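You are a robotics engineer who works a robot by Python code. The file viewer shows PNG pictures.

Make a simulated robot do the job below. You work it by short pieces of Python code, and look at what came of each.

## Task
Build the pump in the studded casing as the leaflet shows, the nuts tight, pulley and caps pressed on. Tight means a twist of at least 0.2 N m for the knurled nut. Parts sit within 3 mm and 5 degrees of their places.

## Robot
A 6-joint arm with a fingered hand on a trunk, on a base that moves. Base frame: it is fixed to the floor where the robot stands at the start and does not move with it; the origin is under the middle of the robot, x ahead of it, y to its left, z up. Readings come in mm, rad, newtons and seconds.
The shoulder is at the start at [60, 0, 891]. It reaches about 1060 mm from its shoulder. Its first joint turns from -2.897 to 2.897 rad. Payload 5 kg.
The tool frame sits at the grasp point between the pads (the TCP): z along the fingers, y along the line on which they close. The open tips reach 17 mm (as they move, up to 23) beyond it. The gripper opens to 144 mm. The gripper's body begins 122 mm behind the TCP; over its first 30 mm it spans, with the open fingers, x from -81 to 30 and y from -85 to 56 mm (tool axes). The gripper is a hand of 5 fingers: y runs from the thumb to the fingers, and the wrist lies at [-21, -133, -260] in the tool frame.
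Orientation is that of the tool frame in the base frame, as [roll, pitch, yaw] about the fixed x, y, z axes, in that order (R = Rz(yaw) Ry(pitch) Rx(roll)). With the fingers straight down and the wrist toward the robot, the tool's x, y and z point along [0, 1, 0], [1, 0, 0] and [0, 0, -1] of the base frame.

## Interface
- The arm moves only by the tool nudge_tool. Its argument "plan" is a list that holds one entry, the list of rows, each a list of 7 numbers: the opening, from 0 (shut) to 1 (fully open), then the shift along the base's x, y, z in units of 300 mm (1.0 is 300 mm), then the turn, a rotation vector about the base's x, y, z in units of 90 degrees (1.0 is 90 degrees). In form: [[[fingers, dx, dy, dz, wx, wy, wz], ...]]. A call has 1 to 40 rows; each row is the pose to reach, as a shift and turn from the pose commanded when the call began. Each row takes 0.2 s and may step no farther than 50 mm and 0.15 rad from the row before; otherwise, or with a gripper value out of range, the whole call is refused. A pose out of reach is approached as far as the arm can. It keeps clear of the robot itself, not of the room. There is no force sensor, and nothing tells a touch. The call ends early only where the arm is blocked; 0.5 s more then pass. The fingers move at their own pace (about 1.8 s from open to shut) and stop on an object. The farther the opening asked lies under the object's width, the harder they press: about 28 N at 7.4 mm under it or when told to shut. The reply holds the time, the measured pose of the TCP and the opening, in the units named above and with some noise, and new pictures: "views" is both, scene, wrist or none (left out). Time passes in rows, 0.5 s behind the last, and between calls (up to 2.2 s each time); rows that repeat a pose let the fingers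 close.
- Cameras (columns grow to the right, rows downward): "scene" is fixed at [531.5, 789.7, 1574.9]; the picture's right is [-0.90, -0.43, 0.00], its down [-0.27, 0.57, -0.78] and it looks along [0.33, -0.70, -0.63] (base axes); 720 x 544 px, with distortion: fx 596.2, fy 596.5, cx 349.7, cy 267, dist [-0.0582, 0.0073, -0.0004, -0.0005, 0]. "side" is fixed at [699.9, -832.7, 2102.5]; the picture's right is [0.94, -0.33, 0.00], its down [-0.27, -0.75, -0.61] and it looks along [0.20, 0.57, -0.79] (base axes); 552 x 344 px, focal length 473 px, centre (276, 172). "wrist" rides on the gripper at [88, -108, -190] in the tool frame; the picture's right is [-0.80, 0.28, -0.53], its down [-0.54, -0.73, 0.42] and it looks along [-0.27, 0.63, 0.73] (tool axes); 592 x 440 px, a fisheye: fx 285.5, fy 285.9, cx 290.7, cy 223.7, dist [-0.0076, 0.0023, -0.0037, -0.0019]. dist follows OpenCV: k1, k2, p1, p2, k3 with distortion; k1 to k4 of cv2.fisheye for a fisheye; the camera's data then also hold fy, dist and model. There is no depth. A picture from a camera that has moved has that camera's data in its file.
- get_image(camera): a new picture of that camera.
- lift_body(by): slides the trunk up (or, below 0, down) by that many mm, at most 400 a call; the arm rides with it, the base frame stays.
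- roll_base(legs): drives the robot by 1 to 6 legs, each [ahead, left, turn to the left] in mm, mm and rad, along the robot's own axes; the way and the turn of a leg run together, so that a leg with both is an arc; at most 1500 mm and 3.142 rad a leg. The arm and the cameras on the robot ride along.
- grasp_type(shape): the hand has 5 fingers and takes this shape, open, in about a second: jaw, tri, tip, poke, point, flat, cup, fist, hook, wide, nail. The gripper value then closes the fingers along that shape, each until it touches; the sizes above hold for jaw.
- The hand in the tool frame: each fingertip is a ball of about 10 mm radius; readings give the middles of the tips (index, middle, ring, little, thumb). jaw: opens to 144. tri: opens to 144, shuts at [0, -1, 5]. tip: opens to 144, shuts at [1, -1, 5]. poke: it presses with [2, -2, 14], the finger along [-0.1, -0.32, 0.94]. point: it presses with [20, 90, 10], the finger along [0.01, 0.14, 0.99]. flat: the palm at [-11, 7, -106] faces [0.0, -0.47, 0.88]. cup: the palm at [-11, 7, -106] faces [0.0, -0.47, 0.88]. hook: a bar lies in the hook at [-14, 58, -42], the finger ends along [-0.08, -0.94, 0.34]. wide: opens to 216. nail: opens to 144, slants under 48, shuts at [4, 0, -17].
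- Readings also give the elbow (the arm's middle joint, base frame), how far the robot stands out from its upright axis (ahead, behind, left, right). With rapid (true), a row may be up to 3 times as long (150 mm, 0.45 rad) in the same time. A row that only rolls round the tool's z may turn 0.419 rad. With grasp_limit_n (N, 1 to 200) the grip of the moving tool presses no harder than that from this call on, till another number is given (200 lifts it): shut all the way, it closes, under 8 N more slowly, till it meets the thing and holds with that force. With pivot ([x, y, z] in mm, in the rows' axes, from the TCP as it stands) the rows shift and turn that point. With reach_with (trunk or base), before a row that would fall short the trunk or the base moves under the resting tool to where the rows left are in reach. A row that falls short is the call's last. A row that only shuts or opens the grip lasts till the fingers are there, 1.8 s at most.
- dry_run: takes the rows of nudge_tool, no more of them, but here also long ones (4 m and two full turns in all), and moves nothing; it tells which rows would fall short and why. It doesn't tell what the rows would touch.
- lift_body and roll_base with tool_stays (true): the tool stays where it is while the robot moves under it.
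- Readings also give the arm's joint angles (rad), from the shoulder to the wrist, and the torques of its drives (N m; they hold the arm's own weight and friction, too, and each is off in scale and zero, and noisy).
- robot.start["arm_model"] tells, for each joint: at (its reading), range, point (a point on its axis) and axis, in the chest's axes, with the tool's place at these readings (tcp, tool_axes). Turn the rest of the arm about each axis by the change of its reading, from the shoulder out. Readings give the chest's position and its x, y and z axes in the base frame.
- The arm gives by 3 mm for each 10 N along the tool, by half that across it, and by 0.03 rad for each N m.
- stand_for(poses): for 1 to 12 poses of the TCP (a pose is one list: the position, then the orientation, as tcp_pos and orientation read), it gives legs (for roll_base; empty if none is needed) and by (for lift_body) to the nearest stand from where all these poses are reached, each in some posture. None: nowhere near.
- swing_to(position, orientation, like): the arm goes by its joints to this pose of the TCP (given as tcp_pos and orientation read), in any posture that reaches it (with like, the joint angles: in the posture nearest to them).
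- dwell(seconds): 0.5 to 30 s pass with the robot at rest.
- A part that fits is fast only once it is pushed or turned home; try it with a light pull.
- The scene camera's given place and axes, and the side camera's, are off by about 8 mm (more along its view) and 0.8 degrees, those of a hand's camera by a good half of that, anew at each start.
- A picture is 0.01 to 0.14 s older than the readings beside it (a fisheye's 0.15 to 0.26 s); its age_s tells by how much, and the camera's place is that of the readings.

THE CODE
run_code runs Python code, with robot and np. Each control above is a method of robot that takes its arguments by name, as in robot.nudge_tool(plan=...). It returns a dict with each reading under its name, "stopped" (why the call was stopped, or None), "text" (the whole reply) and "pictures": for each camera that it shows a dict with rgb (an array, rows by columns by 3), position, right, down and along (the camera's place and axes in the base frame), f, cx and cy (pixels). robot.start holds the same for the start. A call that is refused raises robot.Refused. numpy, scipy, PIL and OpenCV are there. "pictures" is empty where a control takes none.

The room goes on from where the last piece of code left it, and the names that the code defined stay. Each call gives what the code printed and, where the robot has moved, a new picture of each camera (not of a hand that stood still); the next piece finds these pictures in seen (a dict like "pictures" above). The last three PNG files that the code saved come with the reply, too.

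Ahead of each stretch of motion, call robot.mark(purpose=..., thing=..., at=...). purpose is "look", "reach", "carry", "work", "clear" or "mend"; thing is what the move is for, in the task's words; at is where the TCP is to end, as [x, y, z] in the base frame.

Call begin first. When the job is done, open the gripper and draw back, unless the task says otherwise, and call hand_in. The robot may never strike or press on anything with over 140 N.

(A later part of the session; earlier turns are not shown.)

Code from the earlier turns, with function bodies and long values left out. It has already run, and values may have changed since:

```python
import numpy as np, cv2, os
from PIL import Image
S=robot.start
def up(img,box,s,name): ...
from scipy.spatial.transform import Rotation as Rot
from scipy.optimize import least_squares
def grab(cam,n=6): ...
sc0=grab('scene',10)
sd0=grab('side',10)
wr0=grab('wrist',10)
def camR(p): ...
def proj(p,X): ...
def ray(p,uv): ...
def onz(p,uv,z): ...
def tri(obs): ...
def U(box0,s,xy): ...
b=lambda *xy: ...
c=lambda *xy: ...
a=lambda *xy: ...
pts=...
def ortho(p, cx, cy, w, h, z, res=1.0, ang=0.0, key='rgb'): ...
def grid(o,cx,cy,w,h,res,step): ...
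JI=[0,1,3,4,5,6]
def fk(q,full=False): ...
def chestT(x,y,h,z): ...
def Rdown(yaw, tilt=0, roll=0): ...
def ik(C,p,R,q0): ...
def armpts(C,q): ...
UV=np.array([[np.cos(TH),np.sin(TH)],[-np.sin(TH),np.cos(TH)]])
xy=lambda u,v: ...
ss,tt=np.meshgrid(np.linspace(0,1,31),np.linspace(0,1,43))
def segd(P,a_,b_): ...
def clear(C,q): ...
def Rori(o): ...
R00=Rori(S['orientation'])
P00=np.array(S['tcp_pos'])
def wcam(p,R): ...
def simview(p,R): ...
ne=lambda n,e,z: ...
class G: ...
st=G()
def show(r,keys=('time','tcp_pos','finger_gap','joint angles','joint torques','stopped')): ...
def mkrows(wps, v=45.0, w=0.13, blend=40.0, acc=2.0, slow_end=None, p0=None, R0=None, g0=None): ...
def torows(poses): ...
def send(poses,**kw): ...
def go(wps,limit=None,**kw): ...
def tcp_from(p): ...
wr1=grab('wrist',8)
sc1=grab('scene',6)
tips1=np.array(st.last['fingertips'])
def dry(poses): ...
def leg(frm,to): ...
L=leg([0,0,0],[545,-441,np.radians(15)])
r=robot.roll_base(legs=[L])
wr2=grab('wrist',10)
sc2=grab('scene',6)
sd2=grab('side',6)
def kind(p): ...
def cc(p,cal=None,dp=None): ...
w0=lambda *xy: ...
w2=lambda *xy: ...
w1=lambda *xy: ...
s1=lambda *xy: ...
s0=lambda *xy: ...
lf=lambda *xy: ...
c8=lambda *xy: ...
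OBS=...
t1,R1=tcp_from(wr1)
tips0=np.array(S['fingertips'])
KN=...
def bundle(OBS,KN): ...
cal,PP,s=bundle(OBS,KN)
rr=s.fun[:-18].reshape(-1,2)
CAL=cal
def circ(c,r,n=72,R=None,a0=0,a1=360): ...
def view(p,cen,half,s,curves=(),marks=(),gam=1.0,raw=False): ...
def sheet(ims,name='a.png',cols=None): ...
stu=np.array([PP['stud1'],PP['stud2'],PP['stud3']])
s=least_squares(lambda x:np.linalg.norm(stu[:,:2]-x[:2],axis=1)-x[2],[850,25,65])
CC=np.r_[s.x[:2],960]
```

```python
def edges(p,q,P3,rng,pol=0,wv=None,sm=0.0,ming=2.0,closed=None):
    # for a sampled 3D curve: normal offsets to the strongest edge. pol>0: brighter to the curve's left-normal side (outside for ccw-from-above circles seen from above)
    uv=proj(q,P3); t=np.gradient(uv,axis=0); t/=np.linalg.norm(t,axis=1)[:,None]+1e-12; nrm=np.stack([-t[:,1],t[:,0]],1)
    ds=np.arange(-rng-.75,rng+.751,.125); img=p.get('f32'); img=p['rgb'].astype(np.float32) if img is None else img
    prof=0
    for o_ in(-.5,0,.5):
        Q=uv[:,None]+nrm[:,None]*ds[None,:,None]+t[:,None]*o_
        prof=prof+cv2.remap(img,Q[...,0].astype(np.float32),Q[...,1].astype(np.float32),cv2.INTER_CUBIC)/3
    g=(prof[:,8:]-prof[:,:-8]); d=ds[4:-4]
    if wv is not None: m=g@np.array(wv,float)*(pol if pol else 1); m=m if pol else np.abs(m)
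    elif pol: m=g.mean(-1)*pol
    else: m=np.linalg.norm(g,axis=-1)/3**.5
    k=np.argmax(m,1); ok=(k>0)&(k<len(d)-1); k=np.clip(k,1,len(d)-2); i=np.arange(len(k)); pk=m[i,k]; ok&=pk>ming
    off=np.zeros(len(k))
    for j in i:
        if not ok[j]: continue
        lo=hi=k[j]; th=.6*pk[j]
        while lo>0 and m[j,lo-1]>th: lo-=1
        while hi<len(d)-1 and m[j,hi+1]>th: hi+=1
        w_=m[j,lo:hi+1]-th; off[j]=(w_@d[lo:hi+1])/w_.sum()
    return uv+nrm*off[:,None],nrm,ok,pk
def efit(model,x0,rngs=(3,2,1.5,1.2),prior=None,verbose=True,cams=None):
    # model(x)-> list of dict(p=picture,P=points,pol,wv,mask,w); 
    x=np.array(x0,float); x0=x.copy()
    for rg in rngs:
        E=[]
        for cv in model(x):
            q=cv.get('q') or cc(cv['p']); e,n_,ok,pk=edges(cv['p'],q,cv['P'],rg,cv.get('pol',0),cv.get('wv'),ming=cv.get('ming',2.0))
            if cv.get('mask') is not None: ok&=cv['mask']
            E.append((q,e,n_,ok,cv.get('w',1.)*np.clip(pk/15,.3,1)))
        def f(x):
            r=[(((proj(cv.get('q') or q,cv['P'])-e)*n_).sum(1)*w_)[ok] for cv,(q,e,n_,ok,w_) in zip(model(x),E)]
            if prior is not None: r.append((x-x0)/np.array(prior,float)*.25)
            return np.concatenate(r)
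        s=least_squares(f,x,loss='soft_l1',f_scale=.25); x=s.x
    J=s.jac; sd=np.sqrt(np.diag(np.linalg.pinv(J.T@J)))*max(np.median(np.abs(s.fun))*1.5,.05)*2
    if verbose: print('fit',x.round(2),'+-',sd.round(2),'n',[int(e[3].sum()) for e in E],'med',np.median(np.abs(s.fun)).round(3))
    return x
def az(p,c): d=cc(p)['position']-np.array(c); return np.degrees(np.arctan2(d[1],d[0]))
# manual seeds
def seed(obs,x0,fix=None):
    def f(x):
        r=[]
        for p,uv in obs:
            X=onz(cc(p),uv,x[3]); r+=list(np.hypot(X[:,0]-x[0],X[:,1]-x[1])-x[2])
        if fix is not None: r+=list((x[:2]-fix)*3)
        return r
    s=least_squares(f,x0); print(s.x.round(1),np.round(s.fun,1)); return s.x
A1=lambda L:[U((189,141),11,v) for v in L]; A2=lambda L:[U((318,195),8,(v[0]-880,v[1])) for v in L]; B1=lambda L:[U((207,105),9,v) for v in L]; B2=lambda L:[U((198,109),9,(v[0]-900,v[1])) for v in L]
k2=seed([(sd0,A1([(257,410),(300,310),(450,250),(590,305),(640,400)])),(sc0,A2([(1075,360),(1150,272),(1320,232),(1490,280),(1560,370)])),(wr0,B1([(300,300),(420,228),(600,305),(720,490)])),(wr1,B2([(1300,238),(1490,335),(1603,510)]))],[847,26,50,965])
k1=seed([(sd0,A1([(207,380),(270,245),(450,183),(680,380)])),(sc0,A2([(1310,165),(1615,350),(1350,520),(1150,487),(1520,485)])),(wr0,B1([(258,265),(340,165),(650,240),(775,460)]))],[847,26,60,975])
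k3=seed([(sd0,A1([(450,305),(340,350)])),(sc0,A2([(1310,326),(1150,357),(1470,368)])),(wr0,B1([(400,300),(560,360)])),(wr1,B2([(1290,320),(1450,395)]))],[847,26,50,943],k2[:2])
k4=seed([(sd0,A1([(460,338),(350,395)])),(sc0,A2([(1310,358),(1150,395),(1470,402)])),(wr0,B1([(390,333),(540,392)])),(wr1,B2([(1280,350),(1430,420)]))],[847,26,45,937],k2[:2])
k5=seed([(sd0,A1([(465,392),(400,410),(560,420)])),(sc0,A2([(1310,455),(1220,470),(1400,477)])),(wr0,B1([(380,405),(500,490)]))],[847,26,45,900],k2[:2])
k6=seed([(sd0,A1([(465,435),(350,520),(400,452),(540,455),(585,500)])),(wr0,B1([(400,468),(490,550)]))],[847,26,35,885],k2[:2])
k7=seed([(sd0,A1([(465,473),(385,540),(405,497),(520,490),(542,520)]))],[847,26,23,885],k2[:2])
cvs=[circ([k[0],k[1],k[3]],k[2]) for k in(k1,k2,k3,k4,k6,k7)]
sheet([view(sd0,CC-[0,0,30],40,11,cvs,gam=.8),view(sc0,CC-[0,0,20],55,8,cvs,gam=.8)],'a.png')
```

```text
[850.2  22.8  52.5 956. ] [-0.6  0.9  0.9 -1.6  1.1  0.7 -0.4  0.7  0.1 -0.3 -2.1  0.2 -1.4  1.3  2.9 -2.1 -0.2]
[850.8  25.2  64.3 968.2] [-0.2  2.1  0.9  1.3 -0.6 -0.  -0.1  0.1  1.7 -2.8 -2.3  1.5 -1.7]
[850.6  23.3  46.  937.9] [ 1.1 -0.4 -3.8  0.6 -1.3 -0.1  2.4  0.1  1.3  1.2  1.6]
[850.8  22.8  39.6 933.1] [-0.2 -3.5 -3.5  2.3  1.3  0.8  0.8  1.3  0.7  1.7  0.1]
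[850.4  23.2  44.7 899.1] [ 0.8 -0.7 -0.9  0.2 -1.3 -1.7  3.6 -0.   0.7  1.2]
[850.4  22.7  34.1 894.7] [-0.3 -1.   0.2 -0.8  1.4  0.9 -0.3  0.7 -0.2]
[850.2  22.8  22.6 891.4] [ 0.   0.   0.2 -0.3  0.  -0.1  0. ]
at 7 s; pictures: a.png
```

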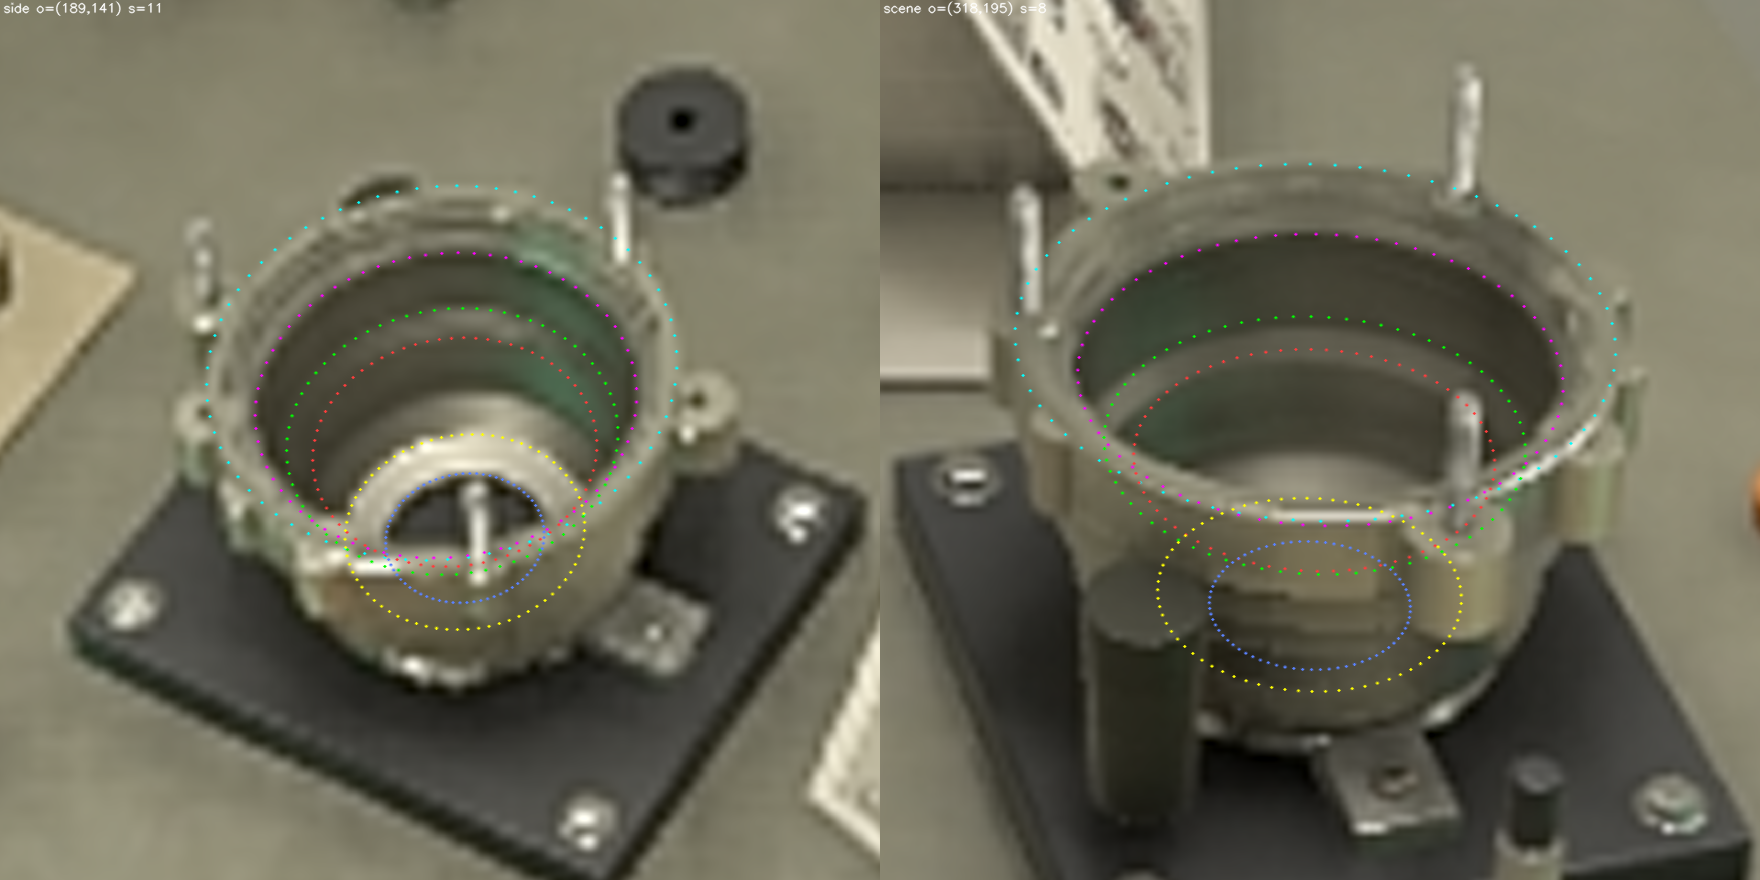

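```python
def chest(r=None):
    r=r or st.last; T=np.eye(4); T[:3,:3]=np.array(r['chest axes']).T; T[:3,3]=r['chest position']; return T
C=chest(); q=np.array(st.last['joint angles']); A=armpts(C,q); print(A, st.last['tcp_pos'])
def ring(c,ax,r,n=24):
    ax=ax/np.linalg.norm(ax); e1=np.cross(ax,[0,0,1.]); e1/=np.linalg.norm(e1); e2=np.cross(ax,e1); return circ(c,r,n,np.stack([e1,e2,ax],1))
d=A['wr']-A['fa']; d/=np.linalg.norm(d)
cvs=[np.vstack([ring(A['wr']-d*t,d,r_) for t in(0,60,120,180,240)]) for r_ in(30,45)]
sheet([view(sd2,(230,260),(160,80),5.5,cvs,[A[k] for k in A])],'a.png')
sheet([view(sc2,(500,110),(190,110),4.5,cvs,[A[k] for k in A])],'b.png')
```

```text
{'sh': array([ 602.012, -419.539,  891.9  ]), 'el': array([ 476.917, -421.484, 1224.996]), 'fa': array([ 602.053, -419.495, 1280.741]), 'wr': array([ 878.738, -415.083, 1316.736]), 'fl': array([ 928.405, -402.273, 1269.129]), 'tcp': array([1044.971, -350.15 , 1084.131])} [1044.7, -350.0, 1083.3]
at 7 s; pictures: a.png, b.png
```

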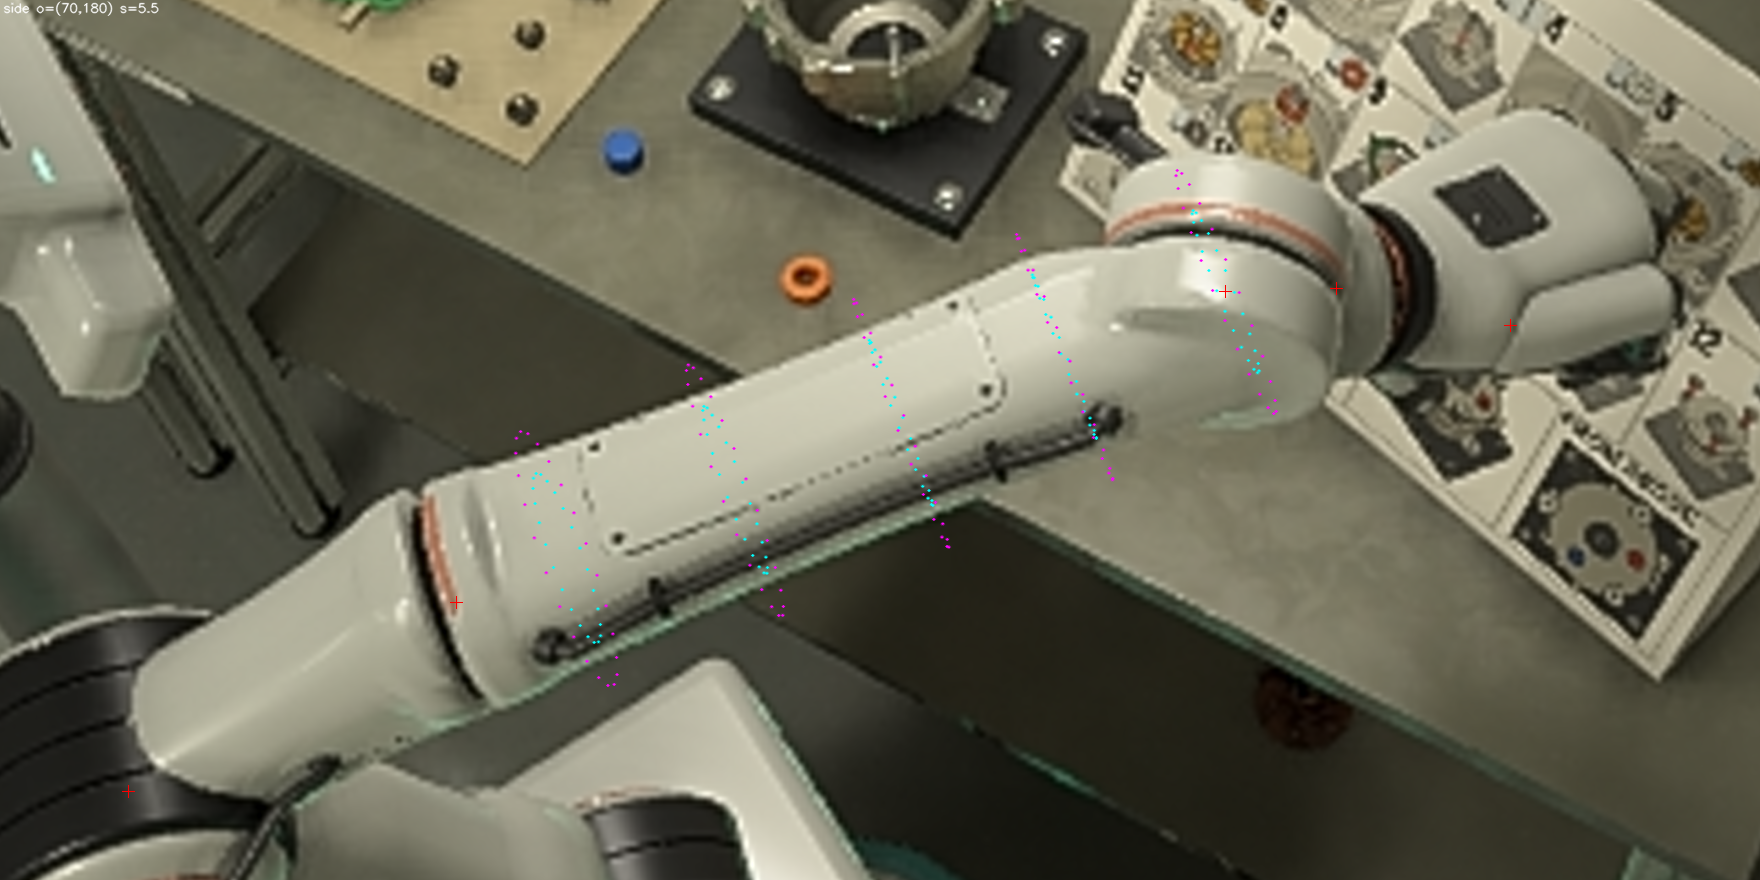

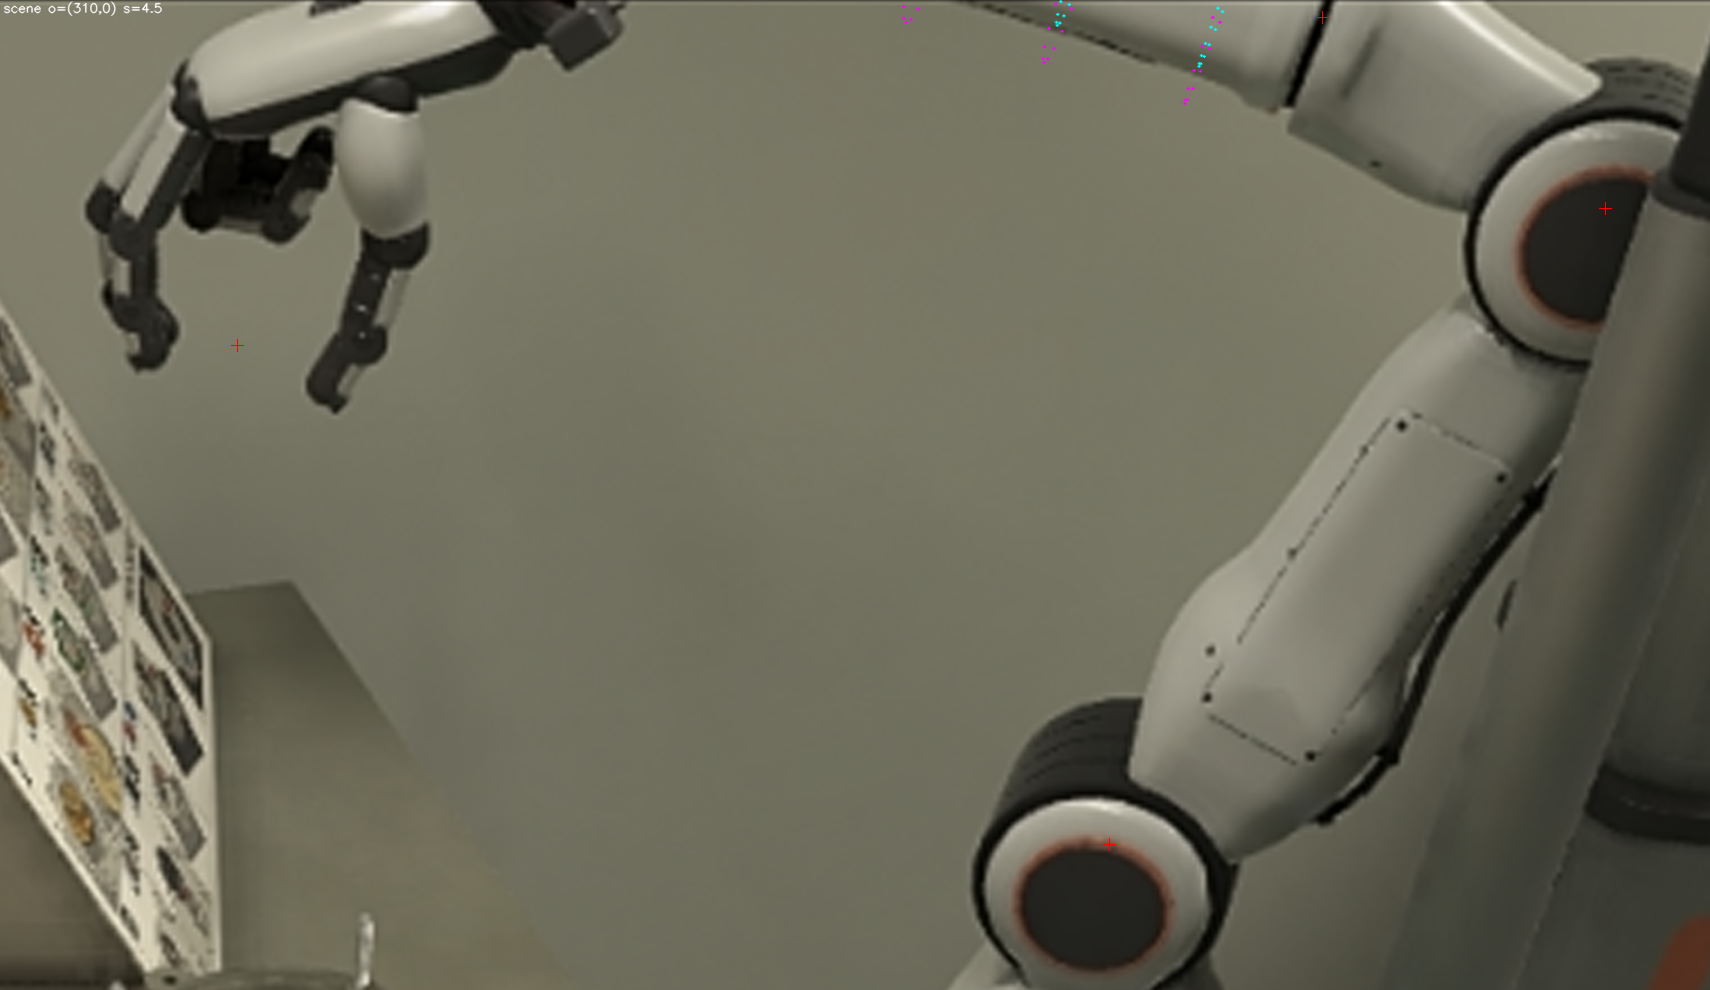

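```python
LF=np.array([[920,-80,868],[1054,-13,1127],[1238,-388,1126],[1104,-455,867.]])
LP=(LF[0]+ss[...,None]*(LF[1]-LF[0])+tt[...,None]*(LF[2]-LF[1])).reshape(-1,3)
def clear(C,q):
    A=armpts(C,q); T=C@fk(q); h=lambda p:(T@np.r_[p,1])[:3]
    fa=min(segd(LP,A['fa'],A['wr'])-40,np.linalg.norm(LP-A['wr'],axis=1).min()-58,segd(LP,A['wr'],A['fl'])-42)
    hd=min(segd(LP,A['fl'],h([-22,20,-100]))-58,segd(LP,h([-25,20,-90]),h([-30,10,-60]))-55,segd(LP,h([0,45,-60]),h([0,35,0]))-30,segd(LP,h([88,-108,-190]),h([30,-90,-205]))-30,segd(LP,h([5,-55,-130]),h([0,-55,-55]))-25,segd(LP,h([0,-55,-55]),h([0,-30,0]))-18)
    wall=1072-max([UV[0]@A['wr'][:2]+58,UV[0]@h([88,-108,-190])[:2]+30,UV[0]@h([-25,20,-90])[:2]+58,UV[0]@h([12,50,-45])[:2]+15])
    return round(fa),round(hd),round(wall)
def check(poses,verbose=False,C=None,q=None,dr=True):
    C=chest() if C is None else C; q=np.array(st.last['joint angles']) if q is None else q; cl=[]; mx=0; mn6=9
    for p,R,g in poses:
        q2,e=ik(C,p,R,q); c_=clear(C,q2); cl.append(c_); mx=max(mx,np.abs(q2-q).max()); q=q2; mn6=min(mn6,abs(q[5]))
        if verbose or e>1e-3: print('   ',p.round(0),q[JI].round(2),round(e,3),c_)
    print('n',len(poses),'min clear',np.min(cl,0),'max dq',round(mx,2),'min|q6|',round(mn6,2),'q end',q.round(2))
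    if dr:
        r=robot.dry_run(plan=[torows(poses[:40])]); print(r['text'].split('\n')[0])
    return q
def sync(r):
    show(r); st.p=np.array(r['tcp_pos']); st.R=Rori(r['orientation'])
robot.mark(purpose='reach',thing='bronze bush',at=[1194,2,882])
r=robot.lift_body(by=290); sync(r); st.gap=65.
wr3=grab('wrist',4); print(tcp_from(wr3))
ps=mkrows([((1130,-90,1230),Rdown(-25),None),((1192,2,1150),Rdown(-50),None),((1194,2,945),Rdown(-55),44)],blend=70)
check(ps,True)
```

```text
{'time': 10.6, 'tcp_pos': [1044.1, -351.1, 1371.8], 'finger_gap': 64.9, 'joint angles': [0.248, -0.469, 0.0, 1.913, -0.063, 1.054, -0.583], 'joint torques': [0.26, -5.93, -1.22, -22.72, 0.56, -1.41, -0.06], 'stopped': None} yaw 14.5 z [ 0.169  0.045 -0.985] chest z 1181.3
(array([1045.192, -349.758, 1373.043]), array([[-0.254,  0.952,  0.171],
       [ 0.967,  0.251,  0.043],
       [-0.002,  0.176, -0.984]]))
    [1047. -342. 1367.] [ 0.2  -0.47  1.92 -0.11  1.03 -0.5 ] 0.0 (467, 243, 449)
    [1056. -315. 1352.] [ 0.07 -0.43  1.93 -0.29  0.99 -0.22] 0.0 (443, 221, 424)
    [1068. -279. 1332.] [-0.08 -0.36  1.91 -0.51  0.99  0.11] 0.0 (412, 193, 392)
    [1080. -242. 1313.] [-0.2  -0.27  1.88 -0.69  1.04  0.38] 0.0 (382, 166, 360)
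    [1092. -206. 1293.] [-0.29 -0.16  1.82 -0.83  1.12  0.58] 0.0 (352, 141, 329)
    [1104. -170. 1273.] [-0.37 -0.04  1.73 -0.93  1.21  0.74] 0.0 (323, 119, 298)
    [1116. -134. 1254.] [-0.43  0.09  1.62 -1.    1.31  0.85] 0.0 (296, 101, 268)
    [1130.  -99. 1232.] [-0.47  0.24  1.49 -1.05  1.42  0.94] 0.0 (270, 88, 220)
    [1146.  -67. 1209.] [-0.5   0.39  1.34 -1.11  1.54  1.01] 0.0 (244, 75, 170)
    [1164.  -40. 1186.] [-0.53  0.55  1.16 -1.16  1.68  1.06] 0.0 (223, 77, 122)
    [1180.  -16. 1155.] [-0.54  0.72  0.97 -1.21  1.81  1.09] 0.0 (200, 69, 81)
    [1190.   -2. 1116.] [-0.54  0.84  0.85 -1.23  1.86  1.14] 0.0 (172, 57, 55)
    [1193.    2. 1074.] [-0.54  0.89  0.86 -1.21  1.82  1.23] 0.0 (138, 49, 47)
    [1193.    2. 1031.] [-0.54  0.93  0.9  -1.18  1.75  1.32] 0.0 (106, 54, 45)
    [1194.    2.  988.] [-0.54  0.98  0.92 -1.16  1.69  1.4 ] 0.0 (80, 47, 43)
    [1194.    2.  956.] [-0.54  1.03  0.92 -1.14  1.65  1.45] 0.0 (67, 44, 41)
    [1194.    2.  945.] [-0.54  1.04  0.92 -1.14  1.64  1.47] 0.0 (65, 44, 41)
n 17 min clear [65 44 41] max dq 0.33 min|q6| 0.99 q end [-0.54  1.04  0.    0.92 -1.14  1.64  1.47]
every row is in reach
at 11 s; pictures: scene, wrist, side
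```

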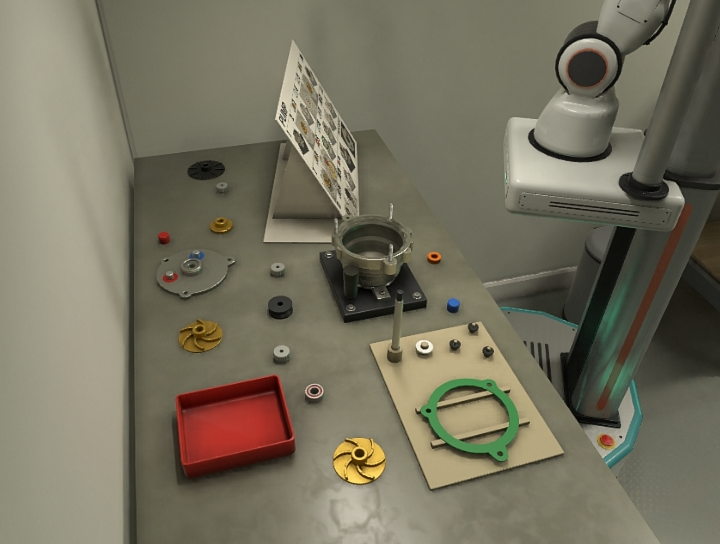

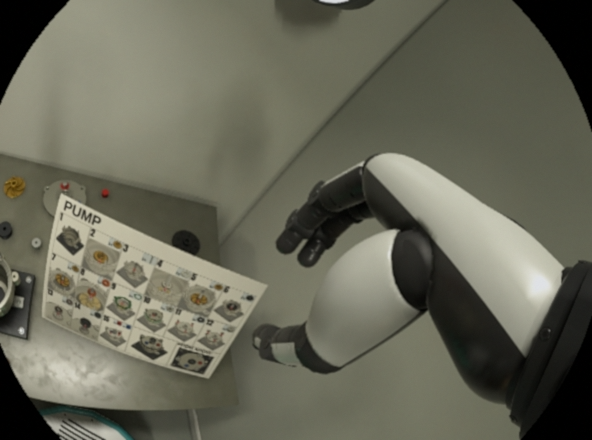

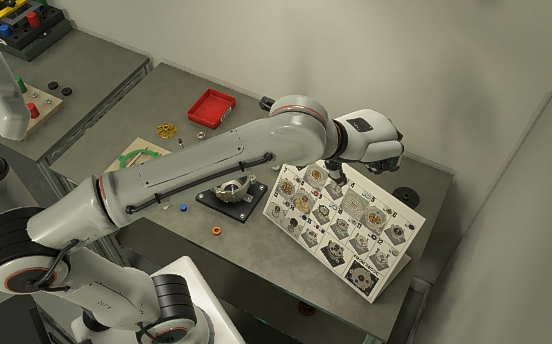

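```python
print('lamp',tri([(cc(wr1),(453,0)),(cc(wr3),(333,2))]))
st.p=np.array([1044.7,-350.3,1372.6]); st.R=Rot.from_matrix([st.R,tcp_from(wr3)[1],tcp_from(wr2)[1]]).mean().as_matrix()
r=go([((1130,-90,1230),Rdown(-25),None),((1192,2,1150),Rdown(-50),None),((1194,2,935),Rdown(-55),44)],blend=70)
print(r['fingertips'])
def snap(n=6,cams=('wrist','scene')):
    out=[]
    for c_ in cams:
        p=grab(c_,n if c_=='wrist' else max(2,n//2)); p['rd']=st.last; p['cmd']=(st.p.copy(),st.R.copy()); out.append(p)
        if c_=='wrist':
            t,R=tcp_from(p); print('  cam-tcp err',(t-st.p).round(2),Rot.from_matrix(R@st.R.T).as_rotvec().round(4))
    return out
wr4,sc4=snap()
sheet([view(wr4,PP['bush'],60,7,[circ(PP['bush'],11),circ(PP['bush']-[0,0,14],24)]),view(sc4,PP['bush']+[0,0,40],60,7)],'a.png')
```

```text
lamp (array([1315.794, -144.728, 1564.574]), [array([-0.4,  1.4]), array([ 0.5, -3.3])])
{'time': 15.2, 'tcp_pos': [1194.3, -0.0, 935.3], 'finger_gap': 43.4, 'joint angles': [-0.541, 1.035, 0.0, 0.953, -1.133, 1.611, 1.497], 'joint torques': [-0.24, -25.77, -1.29, -18.52, -1.87, -0.26, 0.0], 'stopped': None} yaw -54.88 z [ 0.001  0.    -1.   ] chest z 1178.9
  rows 17 err [ 0.3 -2.   0.3] [ 0.    -0.001  0.002]
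[[13.5, 32.0, 6.2], [-12.2, 31.7, 5.9], [-35.6, -10.0, -79.1], [-52.2, -11.9, -88.4], [0.4, -33.0, 4.4]]
  cam-tcp err [-0.34 -1.38  0.61] [-0.001 -0.002  0.004]
at 15 s; pictures: scene, wrist, side, a.png
```

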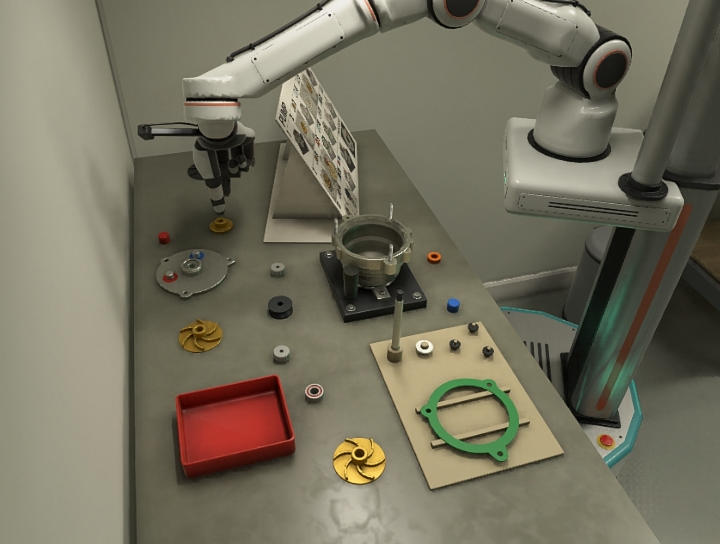

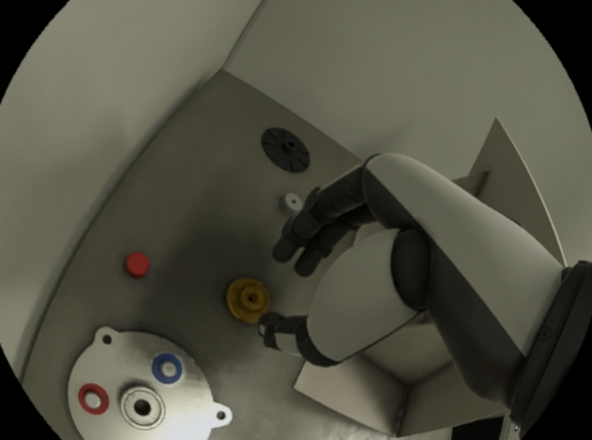

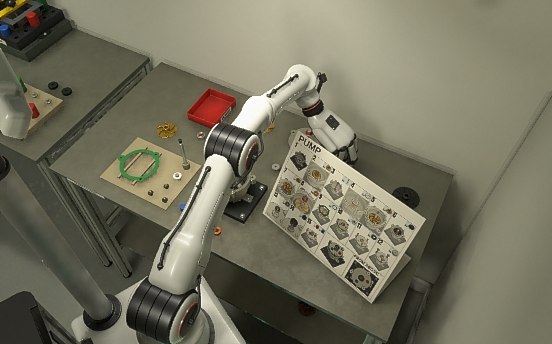

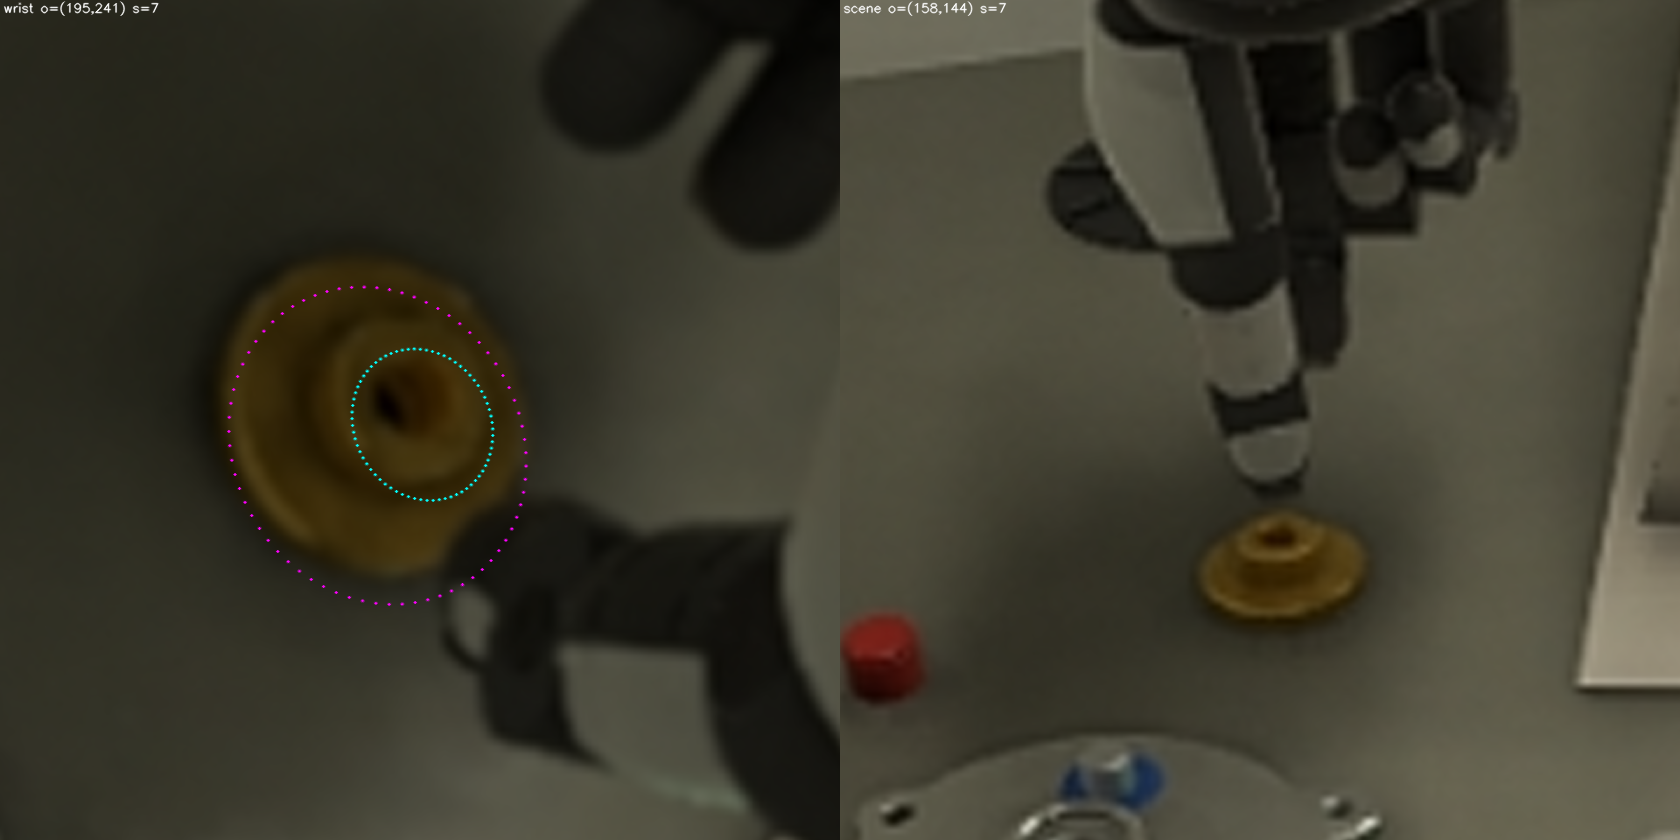

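```python
sheet([view(wr4,(145,345),(100,95),6,gam=.8)],'a.png')
sheet([view(wr4,(280,215),(70,100),6,gam=.55),view(sc0,(195,230),(55,75),8,gam=.8)],'b.png')
sheet([view(wr0,(255,95),(55,35),8,gam=.8),view(wr1,(240,110),(55,35),8,gam=.8),view(wr3,(55,215),(55,40),8,gam=.8),view(wr3,(225,280),(55,55),8,gam=.8)],'c.png',2)
```

```text
at 15 s; pictures: a.png, b.png, c.png
```

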